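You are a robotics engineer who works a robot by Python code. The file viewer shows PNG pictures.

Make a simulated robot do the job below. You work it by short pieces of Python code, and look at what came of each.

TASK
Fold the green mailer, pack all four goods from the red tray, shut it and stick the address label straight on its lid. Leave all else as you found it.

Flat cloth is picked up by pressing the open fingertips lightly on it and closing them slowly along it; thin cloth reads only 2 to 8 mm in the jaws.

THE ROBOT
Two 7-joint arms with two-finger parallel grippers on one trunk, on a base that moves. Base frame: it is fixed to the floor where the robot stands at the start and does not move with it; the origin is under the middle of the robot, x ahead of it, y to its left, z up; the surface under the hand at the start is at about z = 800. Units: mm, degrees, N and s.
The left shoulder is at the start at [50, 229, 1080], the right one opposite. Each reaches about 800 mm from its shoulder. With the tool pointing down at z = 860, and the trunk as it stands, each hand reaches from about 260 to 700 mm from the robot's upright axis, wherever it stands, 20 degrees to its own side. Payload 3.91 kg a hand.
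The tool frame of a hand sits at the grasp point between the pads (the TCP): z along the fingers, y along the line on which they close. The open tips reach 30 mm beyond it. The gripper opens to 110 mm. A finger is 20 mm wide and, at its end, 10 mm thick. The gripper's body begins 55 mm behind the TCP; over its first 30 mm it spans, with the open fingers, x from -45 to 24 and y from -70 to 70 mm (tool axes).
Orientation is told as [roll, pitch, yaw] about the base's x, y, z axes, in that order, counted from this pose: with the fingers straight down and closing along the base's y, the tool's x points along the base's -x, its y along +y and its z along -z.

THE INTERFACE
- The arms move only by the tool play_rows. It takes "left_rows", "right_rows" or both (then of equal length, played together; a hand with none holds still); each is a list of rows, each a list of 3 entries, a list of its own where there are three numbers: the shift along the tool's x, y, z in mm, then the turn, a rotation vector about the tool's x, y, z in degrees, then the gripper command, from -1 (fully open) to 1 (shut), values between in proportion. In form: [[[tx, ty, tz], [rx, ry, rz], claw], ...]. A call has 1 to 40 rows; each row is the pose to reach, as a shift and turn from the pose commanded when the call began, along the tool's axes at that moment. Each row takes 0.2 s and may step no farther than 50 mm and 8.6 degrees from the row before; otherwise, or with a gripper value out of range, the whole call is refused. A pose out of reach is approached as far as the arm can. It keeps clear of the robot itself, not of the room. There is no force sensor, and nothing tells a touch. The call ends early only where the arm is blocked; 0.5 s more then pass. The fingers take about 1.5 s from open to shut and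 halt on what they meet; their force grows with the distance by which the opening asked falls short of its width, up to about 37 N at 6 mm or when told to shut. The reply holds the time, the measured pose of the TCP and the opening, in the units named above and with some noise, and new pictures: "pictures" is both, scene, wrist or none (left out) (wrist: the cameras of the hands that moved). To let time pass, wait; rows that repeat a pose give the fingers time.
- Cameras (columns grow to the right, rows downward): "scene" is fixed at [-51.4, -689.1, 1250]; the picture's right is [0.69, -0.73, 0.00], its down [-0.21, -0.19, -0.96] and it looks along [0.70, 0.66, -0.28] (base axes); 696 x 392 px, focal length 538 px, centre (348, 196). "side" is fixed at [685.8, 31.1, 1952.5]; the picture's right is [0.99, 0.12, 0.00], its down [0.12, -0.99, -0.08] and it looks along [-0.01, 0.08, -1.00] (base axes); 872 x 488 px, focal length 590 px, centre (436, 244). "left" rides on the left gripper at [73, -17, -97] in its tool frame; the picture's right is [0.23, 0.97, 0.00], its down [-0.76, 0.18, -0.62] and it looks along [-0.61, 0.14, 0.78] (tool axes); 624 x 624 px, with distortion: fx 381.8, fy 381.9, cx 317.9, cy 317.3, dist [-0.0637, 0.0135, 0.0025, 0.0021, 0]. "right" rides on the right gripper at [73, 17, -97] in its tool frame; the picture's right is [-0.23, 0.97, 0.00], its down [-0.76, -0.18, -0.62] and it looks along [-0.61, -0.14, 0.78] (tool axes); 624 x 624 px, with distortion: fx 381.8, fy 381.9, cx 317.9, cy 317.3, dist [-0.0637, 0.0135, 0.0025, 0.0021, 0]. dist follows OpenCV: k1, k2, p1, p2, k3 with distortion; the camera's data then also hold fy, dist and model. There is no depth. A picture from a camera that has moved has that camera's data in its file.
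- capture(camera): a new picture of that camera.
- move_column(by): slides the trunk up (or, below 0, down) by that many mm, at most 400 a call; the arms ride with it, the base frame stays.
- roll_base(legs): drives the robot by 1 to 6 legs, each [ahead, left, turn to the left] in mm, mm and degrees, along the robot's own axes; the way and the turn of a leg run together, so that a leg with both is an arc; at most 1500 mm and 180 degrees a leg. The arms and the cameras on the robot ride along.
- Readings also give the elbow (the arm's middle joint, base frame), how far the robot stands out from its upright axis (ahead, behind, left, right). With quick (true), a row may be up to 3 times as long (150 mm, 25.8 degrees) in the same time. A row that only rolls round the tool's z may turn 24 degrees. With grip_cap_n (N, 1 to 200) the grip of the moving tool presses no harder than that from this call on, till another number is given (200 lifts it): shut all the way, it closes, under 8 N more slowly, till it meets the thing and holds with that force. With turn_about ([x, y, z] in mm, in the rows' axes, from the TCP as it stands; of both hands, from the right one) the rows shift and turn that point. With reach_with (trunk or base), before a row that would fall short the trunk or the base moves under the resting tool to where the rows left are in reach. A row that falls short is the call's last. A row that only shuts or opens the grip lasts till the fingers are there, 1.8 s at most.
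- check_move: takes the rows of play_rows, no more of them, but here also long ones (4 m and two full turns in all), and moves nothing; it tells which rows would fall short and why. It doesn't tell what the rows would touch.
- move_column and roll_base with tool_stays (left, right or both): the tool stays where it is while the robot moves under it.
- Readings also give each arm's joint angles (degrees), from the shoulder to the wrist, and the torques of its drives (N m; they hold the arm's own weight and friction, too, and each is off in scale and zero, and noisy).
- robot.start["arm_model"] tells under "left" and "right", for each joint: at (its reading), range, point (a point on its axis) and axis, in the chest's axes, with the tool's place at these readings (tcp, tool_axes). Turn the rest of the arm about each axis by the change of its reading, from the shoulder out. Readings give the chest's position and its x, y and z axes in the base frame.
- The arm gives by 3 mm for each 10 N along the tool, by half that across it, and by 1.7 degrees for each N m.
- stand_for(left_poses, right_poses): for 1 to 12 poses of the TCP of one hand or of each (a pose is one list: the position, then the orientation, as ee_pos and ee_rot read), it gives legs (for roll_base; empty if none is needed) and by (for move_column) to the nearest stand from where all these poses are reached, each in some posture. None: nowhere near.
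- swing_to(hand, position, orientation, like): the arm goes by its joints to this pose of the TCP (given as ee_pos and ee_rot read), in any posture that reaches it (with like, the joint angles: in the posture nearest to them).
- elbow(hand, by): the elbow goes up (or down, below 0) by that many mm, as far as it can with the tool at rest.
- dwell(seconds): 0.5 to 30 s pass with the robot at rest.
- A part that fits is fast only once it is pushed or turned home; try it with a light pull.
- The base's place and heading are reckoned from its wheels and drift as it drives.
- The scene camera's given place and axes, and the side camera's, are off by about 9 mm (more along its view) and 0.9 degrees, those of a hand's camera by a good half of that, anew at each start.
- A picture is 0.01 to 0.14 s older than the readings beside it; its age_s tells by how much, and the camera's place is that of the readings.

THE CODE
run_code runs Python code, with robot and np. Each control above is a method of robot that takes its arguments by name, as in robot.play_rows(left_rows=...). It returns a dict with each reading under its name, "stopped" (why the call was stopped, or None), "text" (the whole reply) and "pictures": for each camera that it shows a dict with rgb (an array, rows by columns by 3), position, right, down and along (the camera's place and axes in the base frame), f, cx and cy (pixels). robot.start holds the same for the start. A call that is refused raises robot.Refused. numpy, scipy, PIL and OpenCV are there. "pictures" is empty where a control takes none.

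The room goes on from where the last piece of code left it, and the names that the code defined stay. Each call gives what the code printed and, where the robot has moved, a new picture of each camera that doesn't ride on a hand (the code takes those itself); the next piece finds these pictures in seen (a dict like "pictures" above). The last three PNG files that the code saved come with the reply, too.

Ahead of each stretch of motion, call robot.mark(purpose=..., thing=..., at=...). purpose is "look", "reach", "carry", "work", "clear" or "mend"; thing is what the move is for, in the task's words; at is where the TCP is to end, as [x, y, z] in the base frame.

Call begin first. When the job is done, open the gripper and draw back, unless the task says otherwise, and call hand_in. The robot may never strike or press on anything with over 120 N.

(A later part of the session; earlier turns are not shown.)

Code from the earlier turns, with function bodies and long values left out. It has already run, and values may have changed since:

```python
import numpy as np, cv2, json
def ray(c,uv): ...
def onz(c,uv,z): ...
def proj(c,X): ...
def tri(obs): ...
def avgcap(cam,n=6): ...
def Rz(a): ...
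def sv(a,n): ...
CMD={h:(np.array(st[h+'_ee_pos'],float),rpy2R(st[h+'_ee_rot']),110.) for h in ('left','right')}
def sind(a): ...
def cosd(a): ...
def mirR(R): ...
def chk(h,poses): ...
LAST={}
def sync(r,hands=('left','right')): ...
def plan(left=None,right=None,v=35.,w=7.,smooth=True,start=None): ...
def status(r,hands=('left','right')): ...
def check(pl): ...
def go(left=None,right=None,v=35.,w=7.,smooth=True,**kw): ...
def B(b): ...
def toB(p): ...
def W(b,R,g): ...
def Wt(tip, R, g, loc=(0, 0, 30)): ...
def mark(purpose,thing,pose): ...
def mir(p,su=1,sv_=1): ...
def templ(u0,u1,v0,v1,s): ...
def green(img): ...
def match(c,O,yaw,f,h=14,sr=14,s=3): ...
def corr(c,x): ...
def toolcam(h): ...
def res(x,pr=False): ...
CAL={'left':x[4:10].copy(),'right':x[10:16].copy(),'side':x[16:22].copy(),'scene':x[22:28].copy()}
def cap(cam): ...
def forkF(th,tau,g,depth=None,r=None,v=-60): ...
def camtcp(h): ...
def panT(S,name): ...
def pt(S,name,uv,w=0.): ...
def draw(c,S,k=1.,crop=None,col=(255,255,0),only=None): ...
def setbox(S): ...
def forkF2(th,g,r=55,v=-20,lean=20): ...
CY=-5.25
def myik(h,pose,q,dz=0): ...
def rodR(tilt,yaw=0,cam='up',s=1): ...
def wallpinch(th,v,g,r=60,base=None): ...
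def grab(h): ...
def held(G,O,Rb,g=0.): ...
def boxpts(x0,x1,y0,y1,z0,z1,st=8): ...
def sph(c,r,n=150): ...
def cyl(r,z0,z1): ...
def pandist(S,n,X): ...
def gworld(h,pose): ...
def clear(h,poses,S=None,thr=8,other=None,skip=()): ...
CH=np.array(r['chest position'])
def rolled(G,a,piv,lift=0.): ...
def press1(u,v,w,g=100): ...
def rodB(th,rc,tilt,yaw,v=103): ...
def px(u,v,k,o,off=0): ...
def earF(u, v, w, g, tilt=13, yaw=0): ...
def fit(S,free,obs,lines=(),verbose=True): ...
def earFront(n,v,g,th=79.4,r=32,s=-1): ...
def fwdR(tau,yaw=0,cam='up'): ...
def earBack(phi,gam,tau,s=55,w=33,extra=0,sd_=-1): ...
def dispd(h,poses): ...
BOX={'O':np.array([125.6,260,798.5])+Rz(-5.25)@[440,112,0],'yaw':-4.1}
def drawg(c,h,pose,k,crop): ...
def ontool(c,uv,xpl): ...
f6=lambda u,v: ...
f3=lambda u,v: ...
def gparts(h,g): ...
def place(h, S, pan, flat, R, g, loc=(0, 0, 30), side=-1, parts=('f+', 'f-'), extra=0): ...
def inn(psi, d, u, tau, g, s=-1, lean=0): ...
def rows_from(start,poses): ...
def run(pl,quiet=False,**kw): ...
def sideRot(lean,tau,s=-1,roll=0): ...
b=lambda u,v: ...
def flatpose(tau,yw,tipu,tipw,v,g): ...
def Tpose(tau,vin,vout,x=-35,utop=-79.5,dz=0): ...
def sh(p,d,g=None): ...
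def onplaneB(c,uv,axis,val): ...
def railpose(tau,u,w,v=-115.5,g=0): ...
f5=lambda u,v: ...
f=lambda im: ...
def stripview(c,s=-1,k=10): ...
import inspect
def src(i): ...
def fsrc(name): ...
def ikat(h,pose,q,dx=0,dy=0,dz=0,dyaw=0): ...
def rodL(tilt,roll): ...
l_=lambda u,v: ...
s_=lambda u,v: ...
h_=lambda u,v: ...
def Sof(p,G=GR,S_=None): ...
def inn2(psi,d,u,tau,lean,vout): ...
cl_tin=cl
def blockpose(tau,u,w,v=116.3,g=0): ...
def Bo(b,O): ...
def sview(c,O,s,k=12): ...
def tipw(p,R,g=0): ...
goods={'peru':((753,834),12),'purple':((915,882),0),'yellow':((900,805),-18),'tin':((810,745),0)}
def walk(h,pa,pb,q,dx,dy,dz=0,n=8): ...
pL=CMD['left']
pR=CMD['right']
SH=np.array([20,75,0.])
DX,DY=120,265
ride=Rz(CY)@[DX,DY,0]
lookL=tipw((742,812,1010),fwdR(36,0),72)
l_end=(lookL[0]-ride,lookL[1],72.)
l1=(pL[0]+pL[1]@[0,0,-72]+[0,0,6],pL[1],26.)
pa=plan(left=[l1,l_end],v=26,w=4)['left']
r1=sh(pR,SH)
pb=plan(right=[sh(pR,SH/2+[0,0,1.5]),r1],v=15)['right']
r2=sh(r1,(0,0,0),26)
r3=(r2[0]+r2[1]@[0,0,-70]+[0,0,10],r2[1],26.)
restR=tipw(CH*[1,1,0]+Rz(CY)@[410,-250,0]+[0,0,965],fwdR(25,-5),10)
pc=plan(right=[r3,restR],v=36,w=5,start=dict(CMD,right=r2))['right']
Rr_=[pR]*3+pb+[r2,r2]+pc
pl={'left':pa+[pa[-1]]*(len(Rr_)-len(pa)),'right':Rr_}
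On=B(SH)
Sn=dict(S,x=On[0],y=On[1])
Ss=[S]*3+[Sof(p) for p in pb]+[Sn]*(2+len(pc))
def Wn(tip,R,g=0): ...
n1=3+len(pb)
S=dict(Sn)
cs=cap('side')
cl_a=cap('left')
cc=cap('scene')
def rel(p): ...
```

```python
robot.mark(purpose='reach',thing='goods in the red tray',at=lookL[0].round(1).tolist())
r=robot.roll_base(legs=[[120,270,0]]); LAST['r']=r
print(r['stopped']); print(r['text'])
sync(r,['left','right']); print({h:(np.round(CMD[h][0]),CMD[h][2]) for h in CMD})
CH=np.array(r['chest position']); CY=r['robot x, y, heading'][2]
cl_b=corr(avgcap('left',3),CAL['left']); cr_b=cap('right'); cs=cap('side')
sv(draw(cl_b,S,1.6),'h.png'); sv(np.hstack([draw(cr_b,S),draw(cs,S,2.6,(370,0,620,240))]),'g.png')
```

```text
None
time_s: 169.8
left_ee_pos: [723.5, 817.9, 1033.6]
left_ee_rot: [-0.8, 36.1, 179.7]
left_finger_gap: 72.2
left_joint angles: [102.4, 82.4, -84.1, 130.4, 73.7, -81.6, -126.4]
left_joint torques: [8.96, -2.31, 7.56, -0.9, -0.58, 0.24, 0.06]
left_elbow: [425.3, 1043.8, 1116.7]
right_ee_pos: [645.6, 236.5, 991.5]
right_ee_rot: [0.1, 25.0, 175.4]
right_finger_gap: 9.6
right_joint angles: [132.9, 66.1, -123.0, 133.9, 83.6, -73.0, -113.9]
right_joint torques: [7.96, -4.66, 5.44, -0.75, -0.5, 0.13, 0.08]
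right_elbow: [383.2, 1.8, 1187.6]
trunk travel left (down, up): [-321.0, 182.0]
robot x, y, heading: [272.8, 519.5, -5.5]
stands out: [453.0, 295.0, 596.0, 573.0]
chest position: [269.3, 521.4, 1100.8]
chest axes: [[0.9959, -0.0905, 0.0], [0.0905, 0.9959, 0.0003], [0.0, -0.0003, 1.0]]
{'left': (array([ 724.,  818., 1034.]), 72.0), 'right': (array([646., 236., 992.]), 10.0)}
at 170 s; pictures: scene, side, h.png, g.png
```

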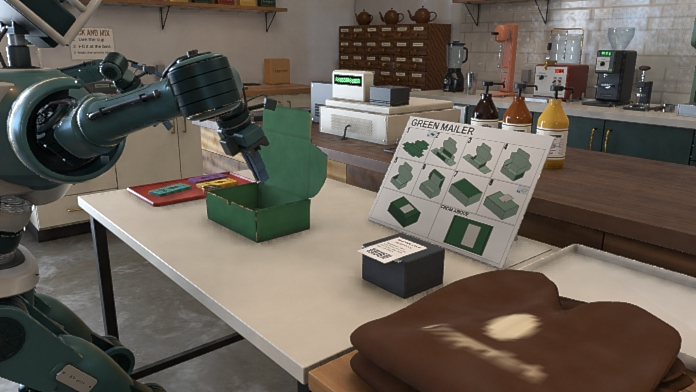

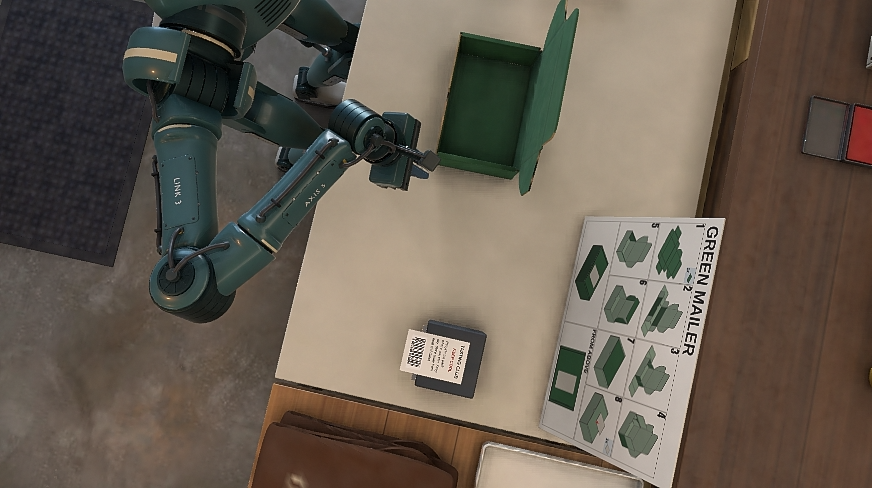

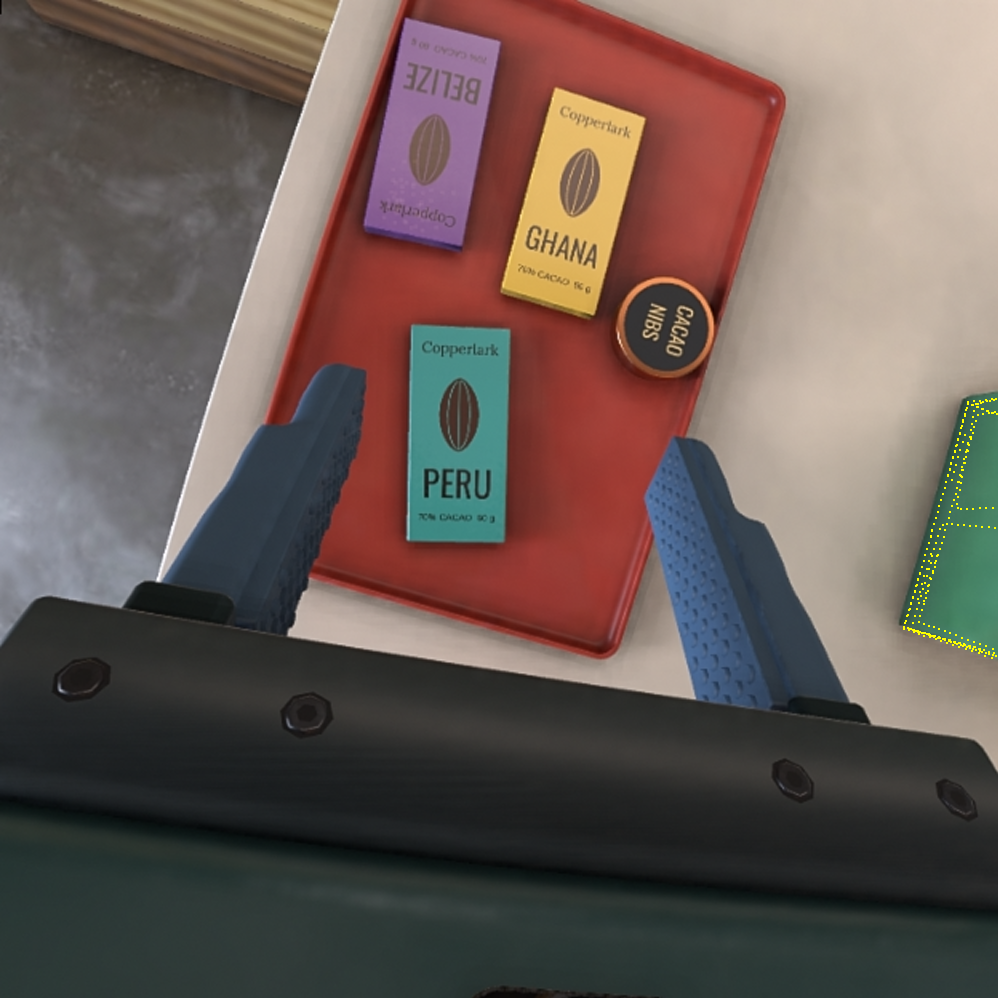

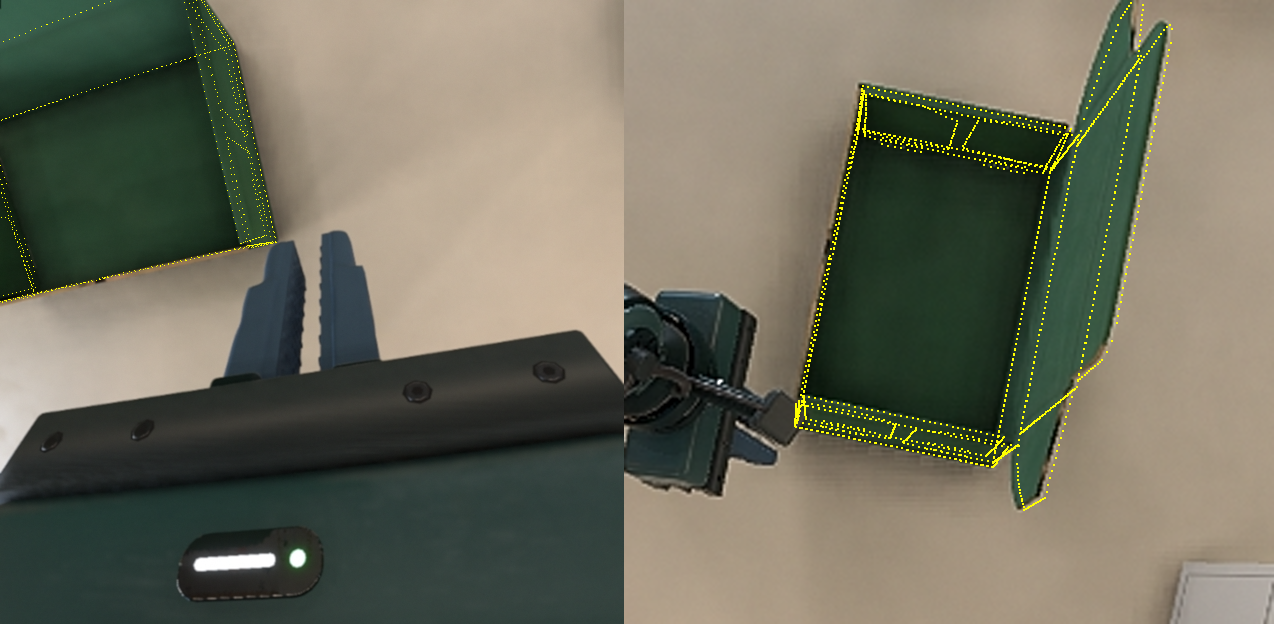

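```python
cc=corr(avgcap('scene',6),CAL['scene']); cc_t=cc
sv(draw(cl_b,None,4,(190,0,500,420)),'a.png')
sv(np.hstack([draw(cl_a,None,4,(0,0,210,220)),draw(cl_tin,None,4,(0,0,110,220))]),'b.png')
sv(draw(cc,None,14,(120,165,255,212)),'c.png')
```

```text
at 170 s; pictures: a.png, b.png, c.png
```

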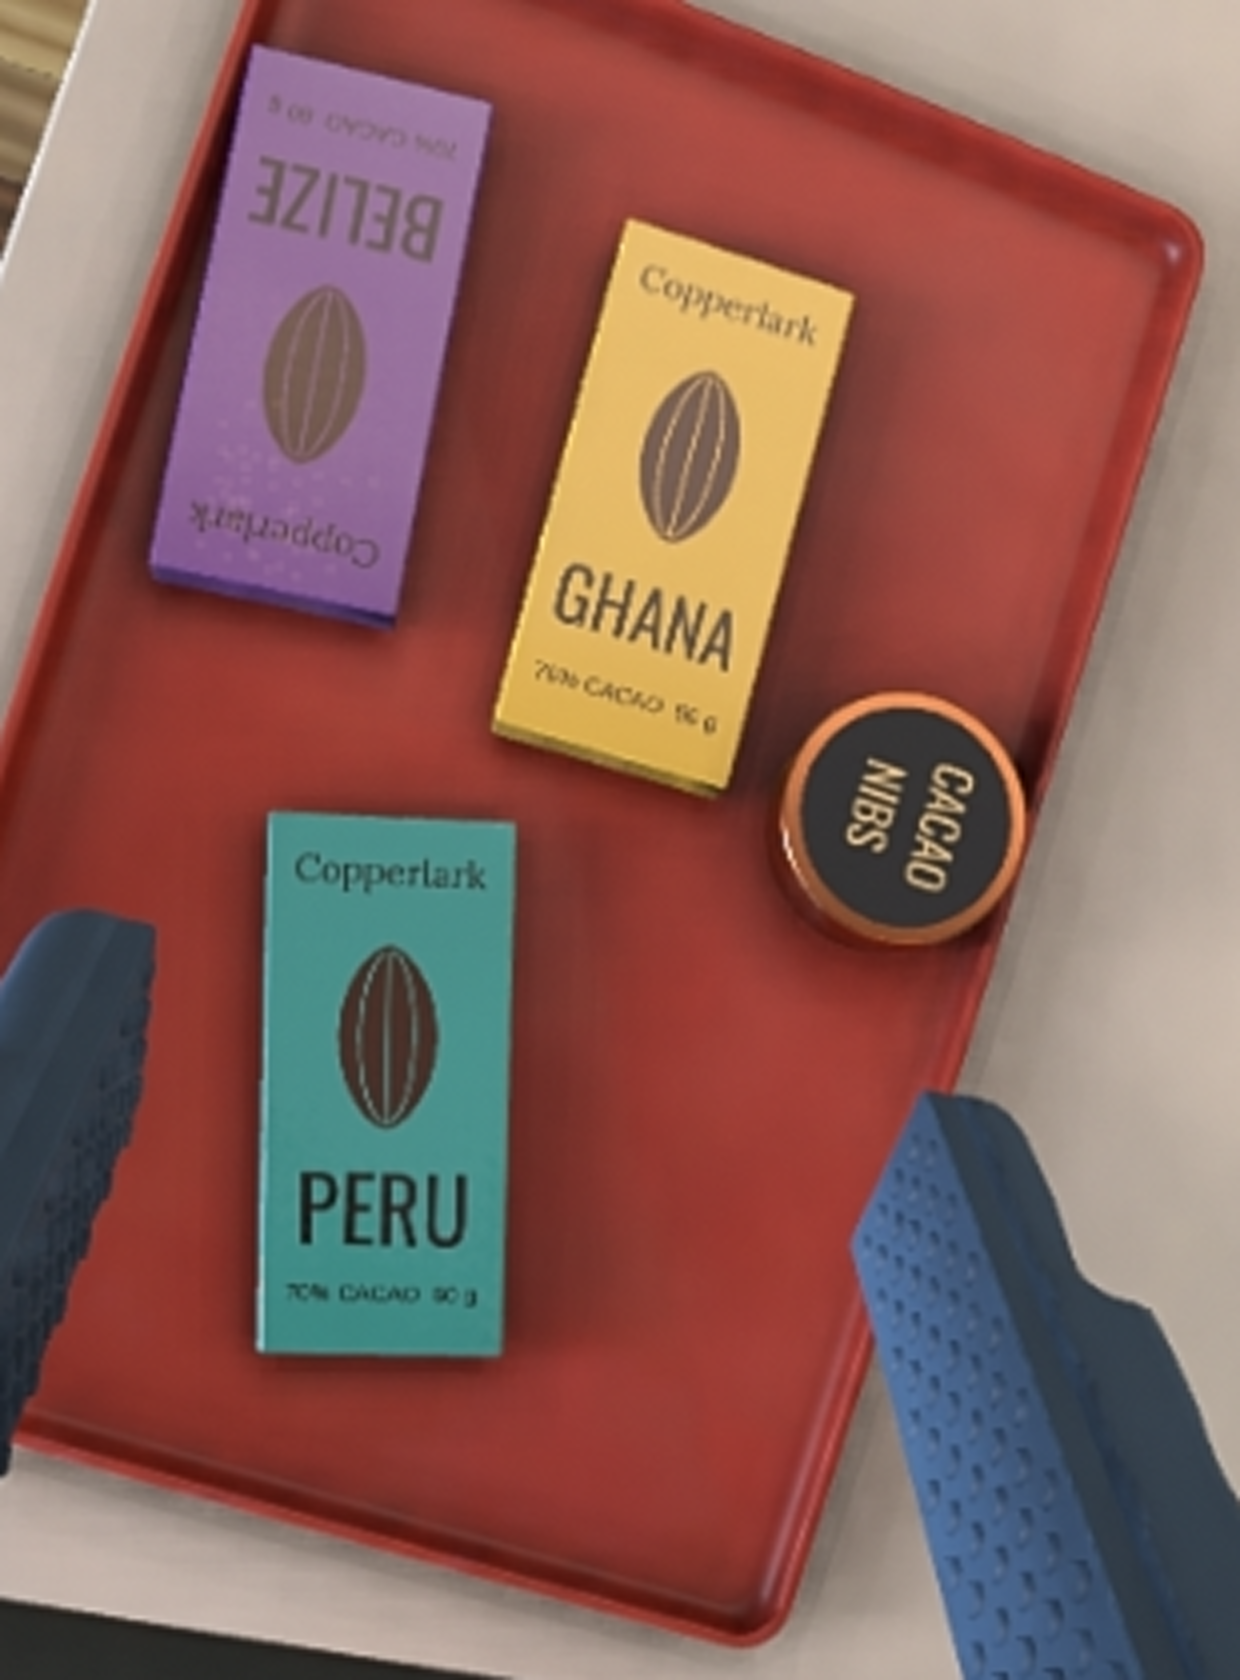

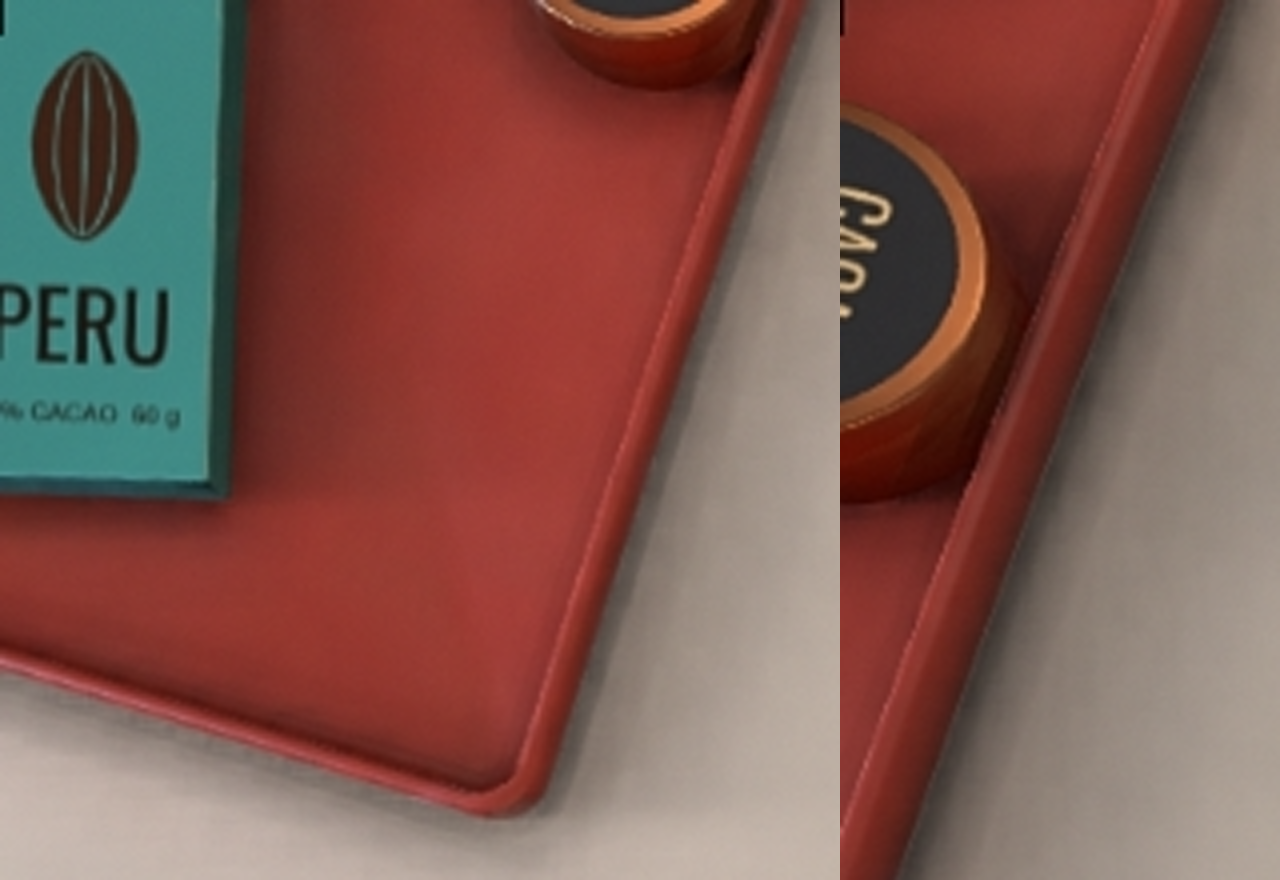

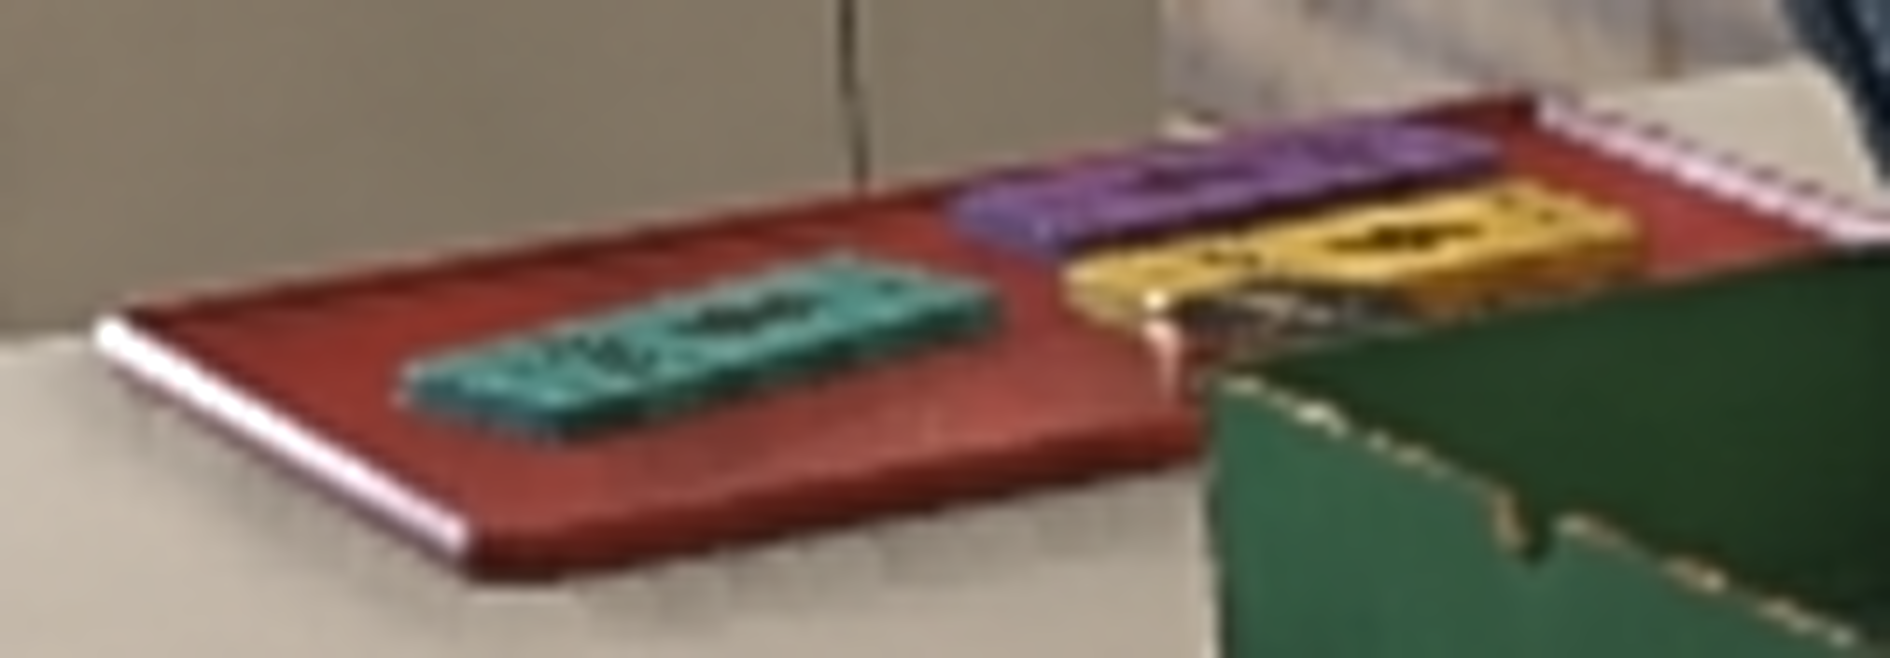

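```python
a=lambda u,v:px(u,v,4,(190,0)); b=lambda u,v:px(u,v,4,(0,0)); t_=lambda u,v:px(u,v,4,(0,0),840); c_=lambda u,v:px(u,v,14,(120,165))
print('peru near right top',tri([(cl_b,a(501,1356)),(cl_a,b(209,481))]))
print('peru bean lo',tri([(cl_b,a(386,1130)),(cl_a,b(81,241))]))
print('peru bean hi',tri([(cl_b,a(391,944)),(cl_a,b(87,49))]))
print('peru near right +scene',tri([(cl_b,a(501,1356)),(cl_a,b(209,481)),(cc,c_(555,405))]))
print('tray corner',tri([(cl_b,a(762,1628)),(cl_a,b(514,795))]))
print('tin C',tri([(cl_b,a(955,772)),(cl_tin,t_(872,203))]))
P=onz(cl_b,[a(501,1356)],812)[0]
for z in (798,800,802,804): print(z,np.round(proj(cl_a,[P[0],P[1],z])[0]-b(229,497),1),np.round(proj(cl_a,P)[0]-b(209,481),1))
GP={'peru':[(268,812),(516,822),(501,1356),(258,1353)],'purple':[(252,43),(492,104),(397,616),(151,563)],'yellow':[(628,217),(854,295),(725,789),(494,721)]}
for k,v in GP.items():
    P=onz(cl_b,[a(*x) for x in v],812); d=(P[0]+P[1]-P[2]-P[3])/2
    print(k,np.round(P.mean(0),1),'yaw',round(np.degrees(np.arctan2(d[1],d[0])),1),np.round(np.linalg.norm(P-np.roll(P,1,0),axis=1),1),np.round(P[:,:2]).tolist())
for z in (820,825,830):
    P=onz(cl_b,[a(905,691),a(1027,818),a(905,945),a(783,818)],z); print('tin',z,np.round(P.mean(0),1),np.linalg.norm(P[0]-P[2]),np.linalg.norm(P[1]-P[3]))
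print('rim L in',np.round(onz(cl_b,[a(250,0),a(115,440),a(10,760)],812)))
print('rim L out',np.round(onz(cl_b,[a(233,0),a(95,440),a(0,730)],811)))
print('rim R in',np.round(onz(cl_b,[a(1180,290),a(945,1050),a(785,1590)],812)))
```

```text
peru near right top (array([698.6, 791.9, 810.3]), [array([ 0.2, -0.3]), array([-0.3,  0.3])])
peru bean lo (array([743.5, 827.6, 811.6]), [array([ 0., -0.]), array([-0.,  0.])])
peru bean hi (array([784.3, 834.6, 811.8]), [array([-0.,  0.]), array([ 0., -0.])])
peru near right +scene (array([697.7, 792.3, 810.6]), [array([-0.4,  0.7]), array([-1.1,  1.1]), array([ 0.7, -0. ])])
tray corner (array([645.9, 717.2, 805.8]), [array([ 0.2, -0.3]), array([-0.3,  0.3])])
tin C (array([849.8, 716.6, 817.4]), [array([-0.,  0.]), array([ 0. , -0.1])])
798 [2.1 2.6] [-1.8 -0.5]
800 [0.8 1.6] [-1.8 -0.5]
802 [-0.4  0.6] [-1.8 -0.5]
804 [-1.7 -0.4] [-1.8 -0.5]
peru [752.9 829.4 812. ] yaw 9.8 [119.8  55.1 120.2  54.5] [[807.0, 867.0], [817.0, 813.0], [699.0, 792.0], [689.0, 846.0]]
purple [915.7 876.3 812. ] yaw 1.2 [120.   54.7 119.7  54.9] [[975.0, 905.0], [976.0, 850.0], [856.0, 848.0], [855.0, 902.0]]
yellow [896.6 791.  812. ] yaw -3.3 [120.5  54.9 120.   54.6] [[958.0, 815.0], [955.0, 760.0], [835.0, 767.0], [838.0, 822.0]]
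tin 820 [835.9 726.7 820. ] 57.46428238683045 57.67024512316863
tin 825 [834.3 728.4 825. ] 56.605593377311266 56.80847841162804
tin 830 [832.7 730.  830. ] 55.74690436779209 55.94671170008728
rim L in [[985. 907. 812.]
 [880. 916. 812.]
 [806. 924. 812.]]
rim L out [[985. 911. 811.]
 [880. 920. 811.]
 [813. 927. 811.]]
rim R in [[979. 682. 812.]
 [788. 704. 812.]
 [657. 716. 812.]]
at 170 s; pictures: none, as the robot has not moved
```

```python
ZL=2.3   # left readings are this much high
def gpose(xy,yaw,tau,zlow,g,back=0):
    R=fwdR(tau,yaw); c=np.array([xy[0],xy[1],0.])-back*np.array([cosd(yaw),sind(yaw),0])
    return tipw(c+[0,0,zlow+10*sind(tau)+ZL],R,g)
def up_(p,dz,g=None): return (p[0]+[0,0,dz],p[1],p[2] if g is None else float(g))
def chain(h,*segs):
    out=[]; st=dict(CMD)
    for wp,v,w in segs:
        o=plan(**{h:wp},v=v,w=w,start=st)[h]; out+=o; st[h]=o[-1]
    return {h:out}
g1=gpose((752.9,829.4),9.8,16,803.8,72,back=3)
pl=chain('left',([up_(g1,60),up_(g1,14)],34,5),([g1],8,5)); assert check(pl); print(len(pl['left']))
mark('reach','goods: Peru bar',g1)
r=run(pl); c1=cap('left'); p_,R_=camtcp('left'); print(p_+R_@[-10,0,30])
r=run({'left':[up_(g1,0,0)]},grip_cap_n=16)
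c2=cap('left')
sv(np.hstack([draw(c1,None),draw(c2,None)]),'h.png')
```

```text
9
t 171.9
  left box [-53.2 428.3  38.8] err [-1.2 -0.4 -0.4] rot [ 0.1 -0.1  0.1] gap 72.2 q [82, 72, -97, 114, 67, -70, -118] tau [11.33, 1.46, 8.06, 0.5, -0.32, 0.2, -0.04]
[739.9 827.1 804. ]
t 173.3
  left box [-53.2 428.6  38.6] err [-1.1 -0.1 -0.6] rot [ 0.1 -0.1  0.1] gap 54.4 q [82, 72, -97, 114, 67, -70, -118] tau [12.11, 1.17, 8.31, 0.81, -0.25, 0.15, 0.01]
at 173 s; pictures: scene, side, h.png
```

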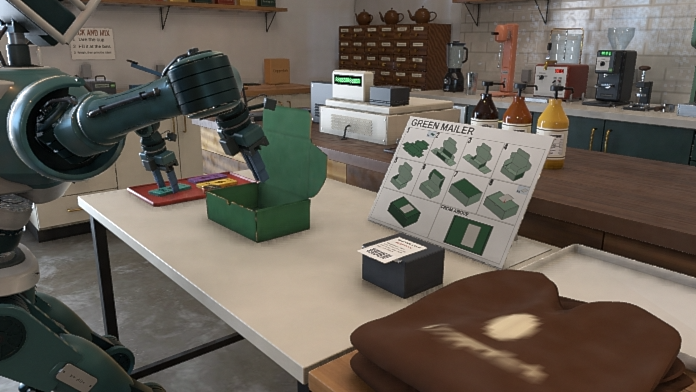

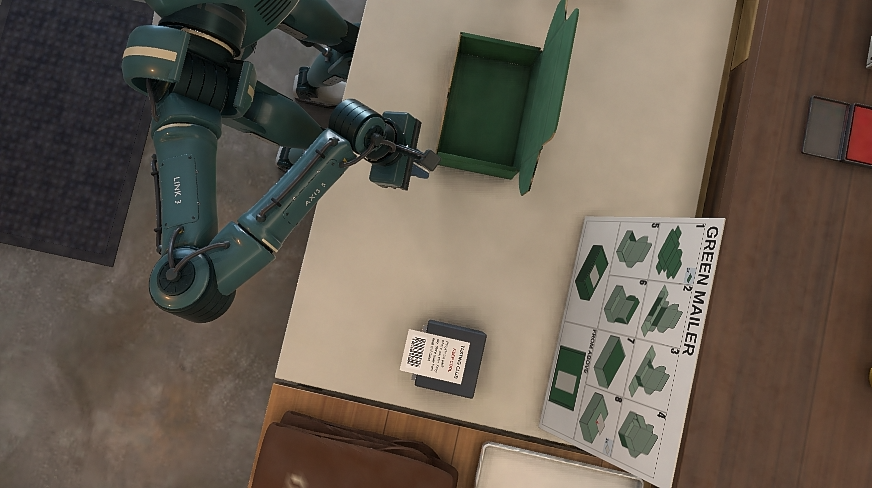

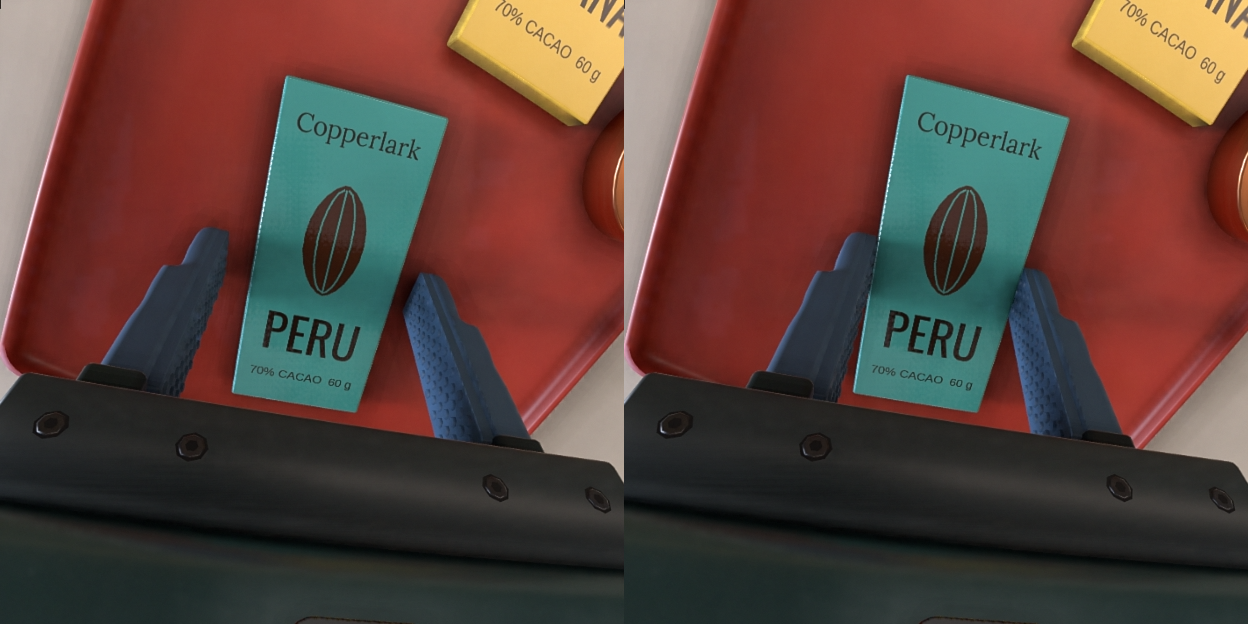

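```python
S.update(back=85,lid=1.0)
def bpose(u,v,tau,zlow,g,back=0,dyaw=0): return gpose(B((u,v,0))[:2],BOX['yaw']+dyaw,tau,zlow,g,back)
d1=bpose(-2,45,16,804.0,0,3)
pl=chain('left',([up_(g1,10,0)],10,5),([up_(g1,55,0),bpose(-20,300,16,905,0,3,8),bpose(-6,100,16,912,0,3),bpose(-2,48,16,893,0,3),up_(d1,50),up_(d1,12)],34,5),([d1],7,5))
print(len(pl['left']),clear('left',pl['left'],S,14,other=CMD['right'])); assert check(pl)
mark('carry','goods: Peru bar',d1)
r=run(pl); c1=cap('left')
sv(draw(c1,S),'h.png')
```

```text
20 f+/table 8@19[18-19]; f+/base 4@19[18-19]; f-/table 8@19[18-19]; f-/base 4@19[18-19]; body/front 6@19[18-19]; body/stripL 13@19[19-19]; body/inL 13@19[19-19]
t 178.3
  left box [-12.9  45.3  40.1] err [0.4 0.3 0.7] rot [-0.  -0.3 -0. ] gap 0.0 q [84, 8, -98, 87, 68, -79, -97] tau [19.48, -0.16, 8.67, 0.78, -0.24, -0.01, 0.01]
at 178 s; pictures: scene, side, h.png
```

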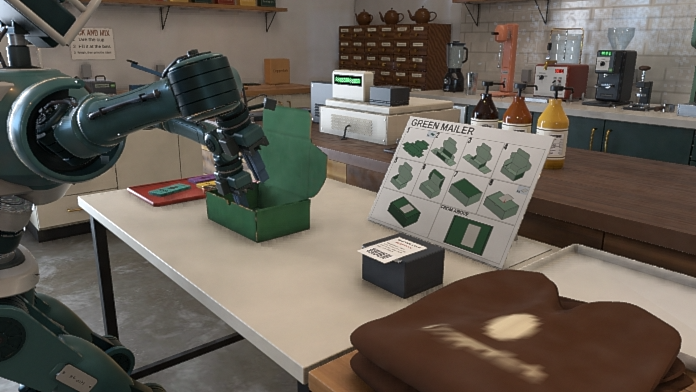

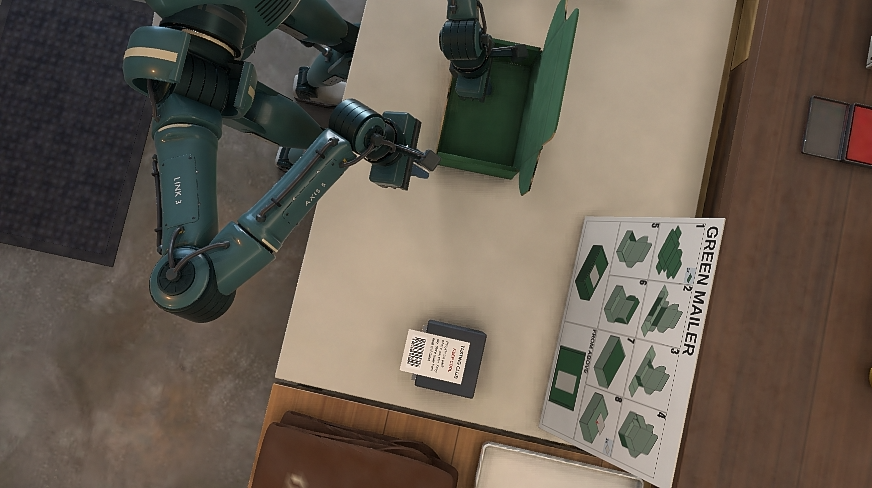

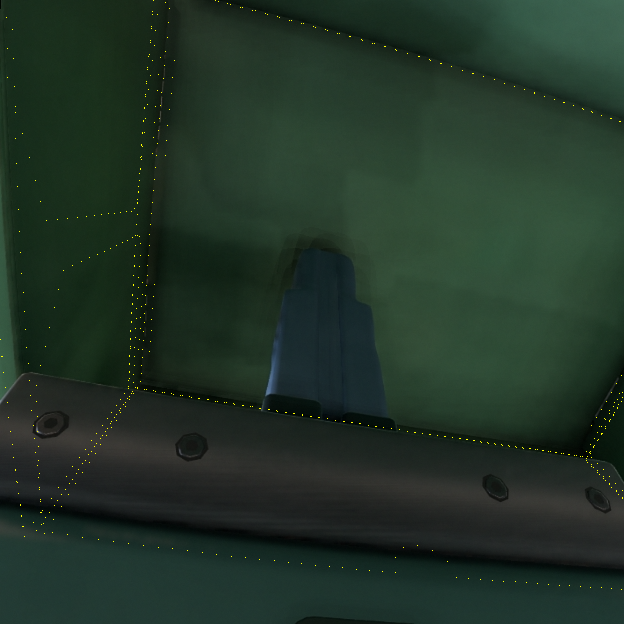

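```python
cc=corr(avgcap('scene',6),CAL['scene'])
sv(np.vstack([draw(cc_t,None,10,(120,165,255,212)),draw(cc,None,10,(120,165,255,212))]),'c.png')
sv(np.hstack([f(draw(c2,None,4,(180,200,450,380))),f(draw(c2,None,4.5,(430,0,624,160)))]),'a.png')
```

```text
at 178 s; pictures: c.png, a.png
```

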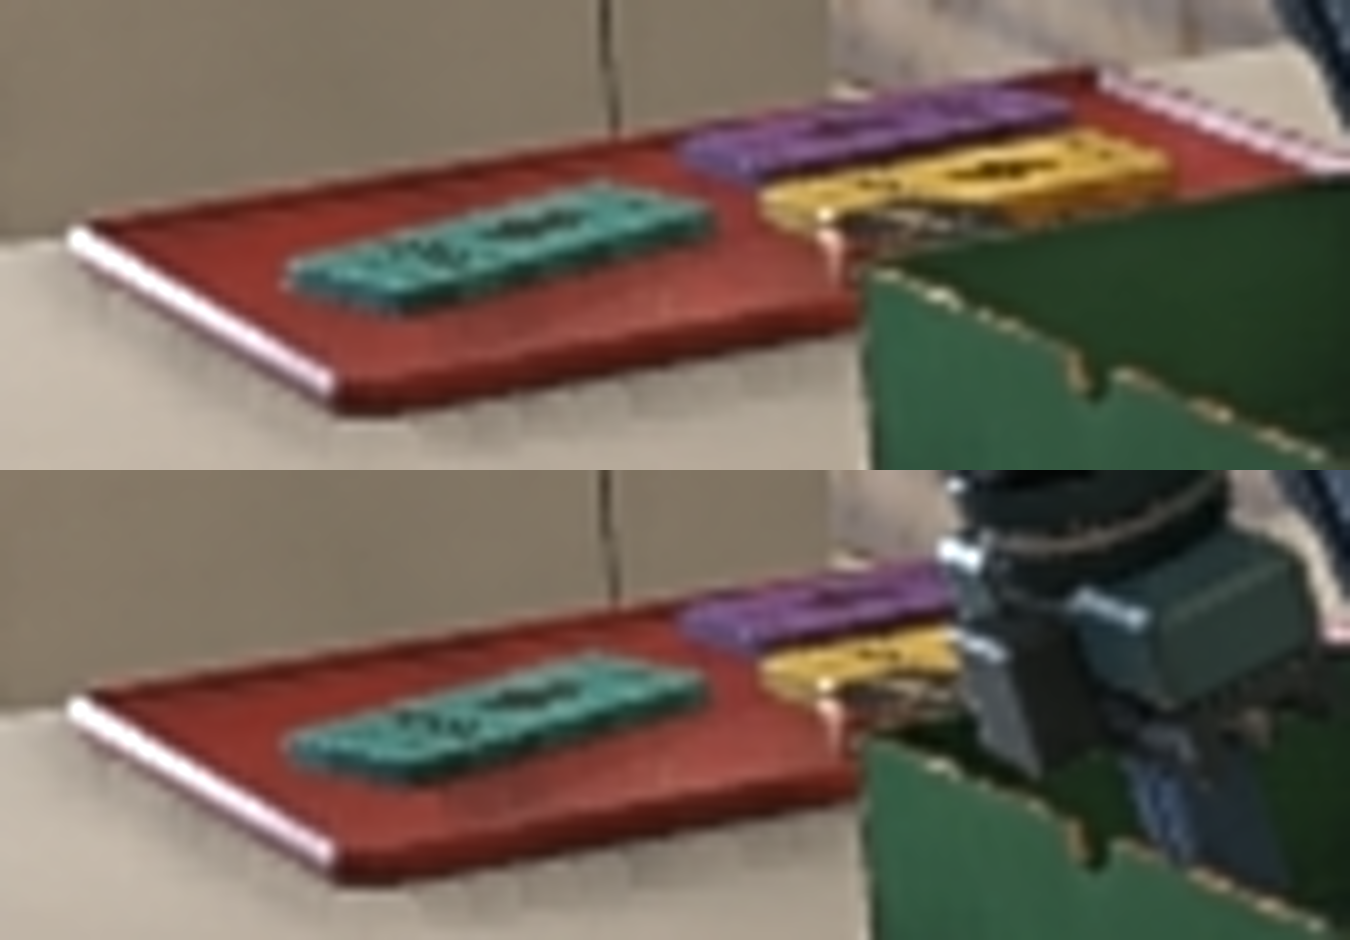

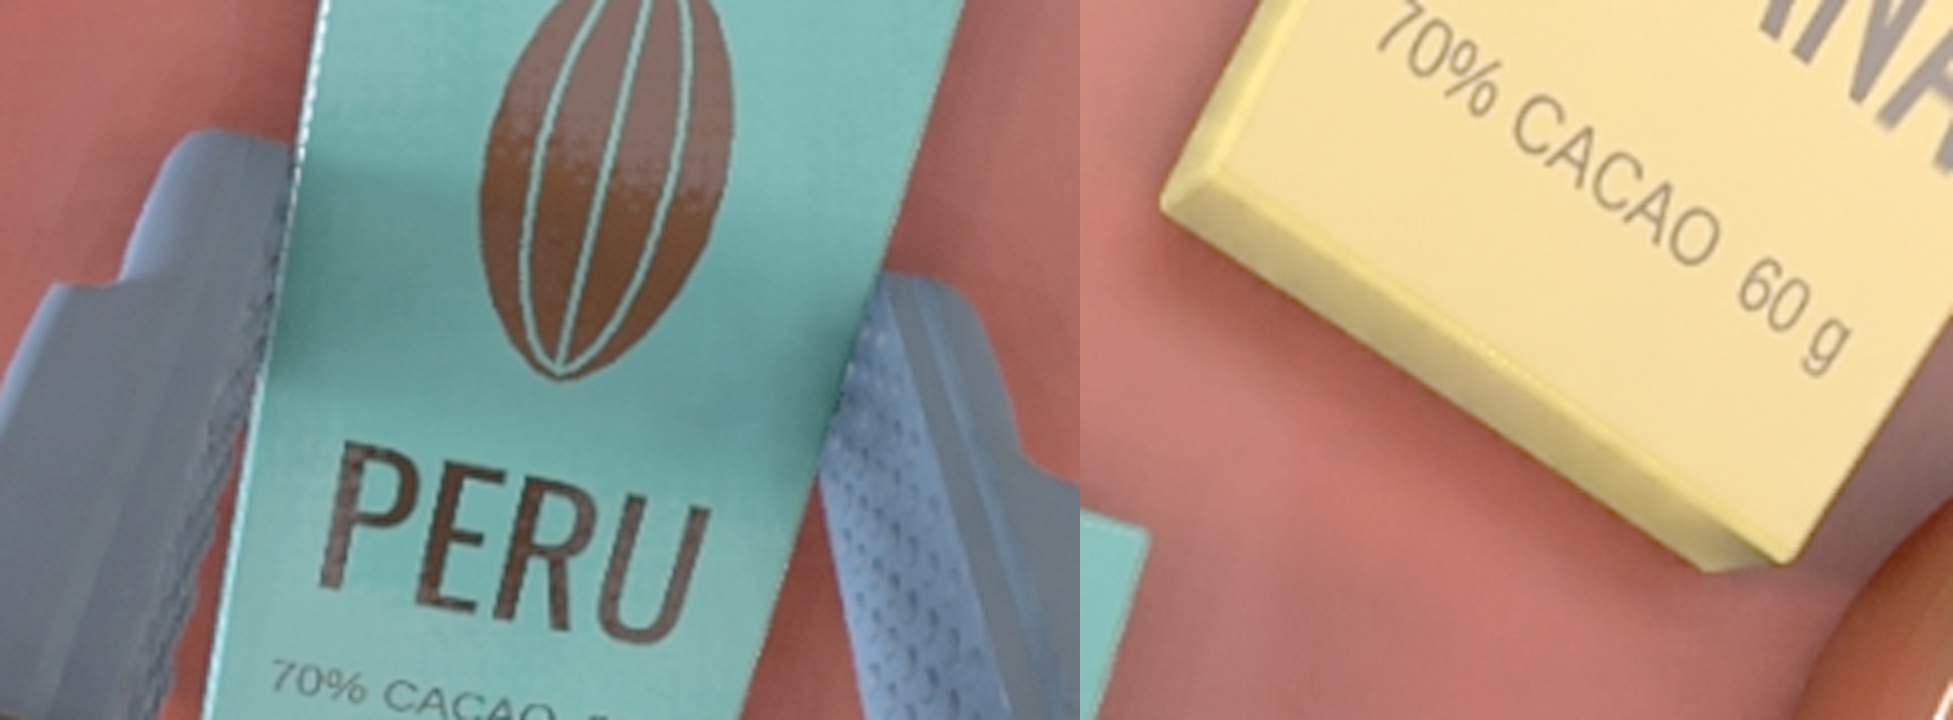

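```python
y_=lambda u,v:px(u,v,4.5,(430,0),1080); g_=lambda u,v:px(u,v,4,(180,200))
print('yellow top R',tri([(cl_b,a(725,789)),(c2,y_(1788,560))]))
print('yellow bot R',tri([(cl_b,a(714,797)),(c2,y_(1706,572))]))
print('yellow top L',tri([(cl_b,a(494,721)),(c2,y_(1205,168))]))
print('yellow bot L',tri([(cl_b,a(494,734)),(c2,y_(1161,207))]))
Pc=[(907-624,75),(1069-624,118),(978-624,412),(854-624,394)]
for z in (808,810,812,814):
    P=onz(c2,Pc,z); print(z,np.round(np.linalg.norm(P-np.roll(P,1,0),axis=1),1),np.round(P.mean(0),1))
print(fsrc('camtcp')); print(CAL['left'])
g=g1
# tool pose from the camera of c2
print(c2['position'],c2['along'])
```

```text
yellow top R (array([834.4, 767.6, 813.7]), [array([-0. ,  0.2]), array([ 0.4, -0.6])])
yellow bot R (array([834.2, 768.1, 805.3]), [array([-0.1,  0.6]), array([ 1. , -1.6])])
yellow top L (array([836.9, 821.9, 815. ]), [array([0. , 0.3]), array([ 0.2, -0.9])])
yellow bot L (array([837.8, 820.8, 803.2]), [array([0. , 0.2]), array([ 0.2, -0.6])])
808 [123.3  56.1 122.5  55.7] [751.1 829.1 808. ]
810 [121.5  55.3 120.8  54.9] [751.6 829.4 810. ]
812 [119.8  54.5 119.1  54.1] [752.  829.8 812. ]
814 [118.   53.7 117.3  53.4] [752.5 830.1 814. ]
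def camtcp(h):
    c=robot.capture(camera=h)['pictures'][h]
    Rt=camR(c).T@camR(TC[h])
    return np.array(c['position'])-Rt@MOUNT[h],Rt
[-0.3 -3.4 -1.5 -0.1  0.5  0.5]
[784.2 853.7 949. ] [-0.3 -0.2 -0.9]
at 178 s; pictures: none, as the robot has not moved
```

```python
def gN(xy,yaw,tau,zlow,g,back=0,roll=180):
    R=fwdR(tau,yaw)@Rz(-roll); c=np.array([xy[0],xy[1],0.])-back*np.array([cosd(yaw),sind(yaw),0])
    return tipw(c+[0,0,zlow+10*abs(sind(tau))+ZL],R,g)
def bN(u,v,tau,zlow,g,back=0,dyaw=0,roll=180): return gN(B((u,v,0))[:2],BOX['yaw']+dyaw,tau,zlow,g,back,roll)
print(np.round(gN((0,0),0,0,0,0,roll=90)[1][:,0],2))
pre=gN((752,829.5),9.8,0,850,72)
wp=[bN(-14,48,14,860,10,roll=0),bN(-35,75,11,905,25,roll=30),bN(-45,220,6,915,55,roll=95),bN(-45,370,2,895,72,dyaw=8,roll=155),pre]
pl=plan(left=wp,v=34,w=8.3); print(len(pl['left']),clear('left',pl['left'],S,14,other=CMD['right'])); assert check(pl)
mark('mend','goods: Peru bar',pre)
r=run(pl,grip_cap_n=200); c3=corr(avgcap('left',2),CAL['left'])
sv(draw(c3,None,1.6),'h.png')
```

```text
[0. 1. 0.]
27 clear
t 184.9
  left box [-43.4 432.8  83.6] err [-1.3  1.3 -0.2] rot [-0.3  0.  -0.1] gap 72.3 q [80, 66, -82, 101, 86, -89, 49] tau [13.47, 1.5, 8.43, 0.63, -0.06, 0.09, -0.04]
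at 185 s; pictures: scene, side, h.png
```

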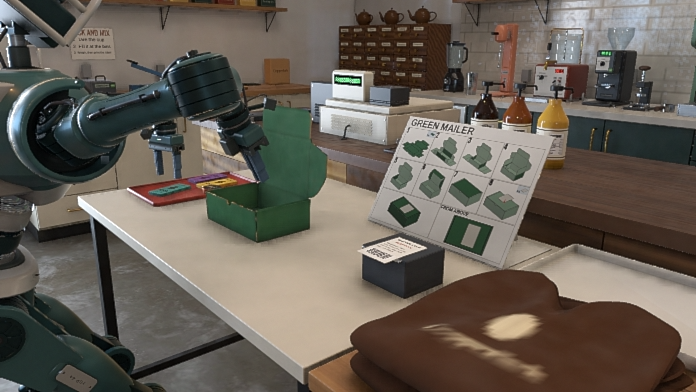

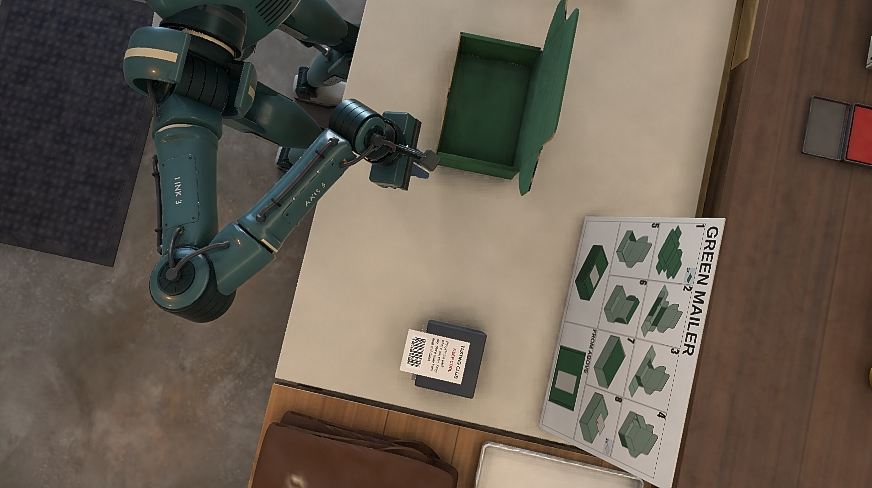

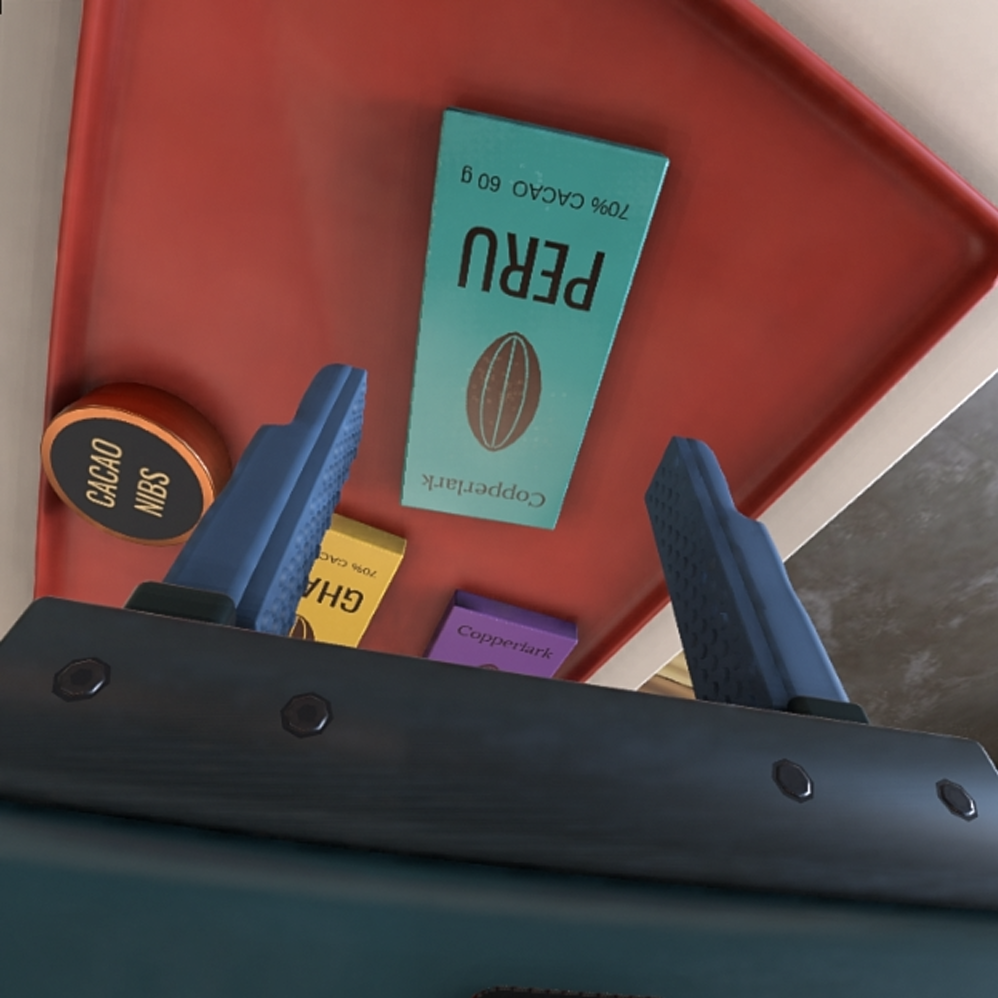

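```python
k_=lambda u,v:px(u,v,1.6,(0,0))
Pp=[k_(402,505),k_(555,529),k_(669,159),k_(443,110)]
for z in (810,812):
    P=onz(c3,Pp,z); d=(P[0]+P[1]-P[2]-P[3])/2
    print(z,np.round(P.mean(0),1),'yaw',round(np.degrees(np.arctan2(d[1],d[0])),1),np.round(np.linalg.norm(P-np.roll(P,1,0),axis=1),1))
print('purple top R',tri([(cl_b,a(397,616)),(c3,k_(453,604))]),'\nbot R',tri([(cl_b,a(394,630)),(c3,k_(459,590))]))
print('purple top L',tri([(cl_b,a(151,563)),(c3,k_(578,641))]),'\nbot L',tri([(cl_b,a(152,580)),(c3,k_(575,624))]))
print('yellow top L',tri([(cl_b,a(494,721)),(c3,k_(403,555))]),'\nbot L',tri([(cl_b,a(494,734)),(c3,k_(406,539))]))
print('tin centre',tri([(cl_b,a(905,818)),(c3,k_(127,476))]))
for z in (806,809,812):
    print(z,'rim L in',np.round(onz(cl_b,[a(115,440),a(10,760)],z)[:,:2]).tolist(),np.round(onz(c3,[k_(570,675),k_(655,597)],z)[:,:2]).tolist(),'out',np.round(onz(cl_b,[a(95,440),a(0,730)],z)[:,:2]).tolist(),np.round(onz(c3,[k_(584,681),k_(668,603)],z)[:,:2]).tolist())
sv(f(draw(c3,None,7,(250,340,440,440))),'h.png')
```

```text
810 [749.6 828.2 810. ] yaw 12.3 [119.9  54.6 119.9  55.2]
812 [748.7 827.8 812. ] yaw 12.3 [118.4  53.9 118.5  54.5]
purple top R (array([858.1, 848.2, 806.3]), [array([-0.4,  0.1]), array([-0.6,  0. ])]) 
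bot R (array([857.3, 849.1, 798.9]), [array([-1.2,  0.2]), array([-1.6,  0. ])])
purple top L (array([856.5, 903.8, 808. ]), [array([-0.7,  0.2]), array([-0.9,  0.1])]) 
bot L (array([856.8, 904.1, 798.1]), [array([ 0.1, -0. ]), array([ 0.2, -0. ])])
yellow top L (array([839.7, 821.8, 806.8]), [array([-0.2,  0. ]), array([-0.2, -0. ])]) 
bot L (array([839.4, 821.1, 798.2]), [array([-0.5,  0. ]), array([-0.8, -0. ])])
tin centre (array([838.4, 723.5, 811.9]), [array([0.8, 0.3]), array([1.5, 0.4])])
806 rim L in [[883.0, 917.0], [808.0, 925.0]] [[881.0, 913.0], [821.0, 921.0]] out [[882.0, 921.0], [814.0, 929.0]] [[882.0, 921.0], [822.0, 928.0]]
809 rim L in [[882.0, 916.0], [807.0, 924.0]] [[877.0, 911.0], [819.0, 919.0]] out [[881.0, 920.0], [813.0, 928.0]] [[879.0, 919.0], [820.0, 926.0]]
812 rim L in [[880.0, 916.0], [806.0, 924.0]] [[874.0, 909.0], [816.0, 917.0]] out [[879.0, 920.0], [812.0, 927.0]] [[875.0, 917.0], [817.0, 924.0]]
at 185 s; pictures: h.png
```

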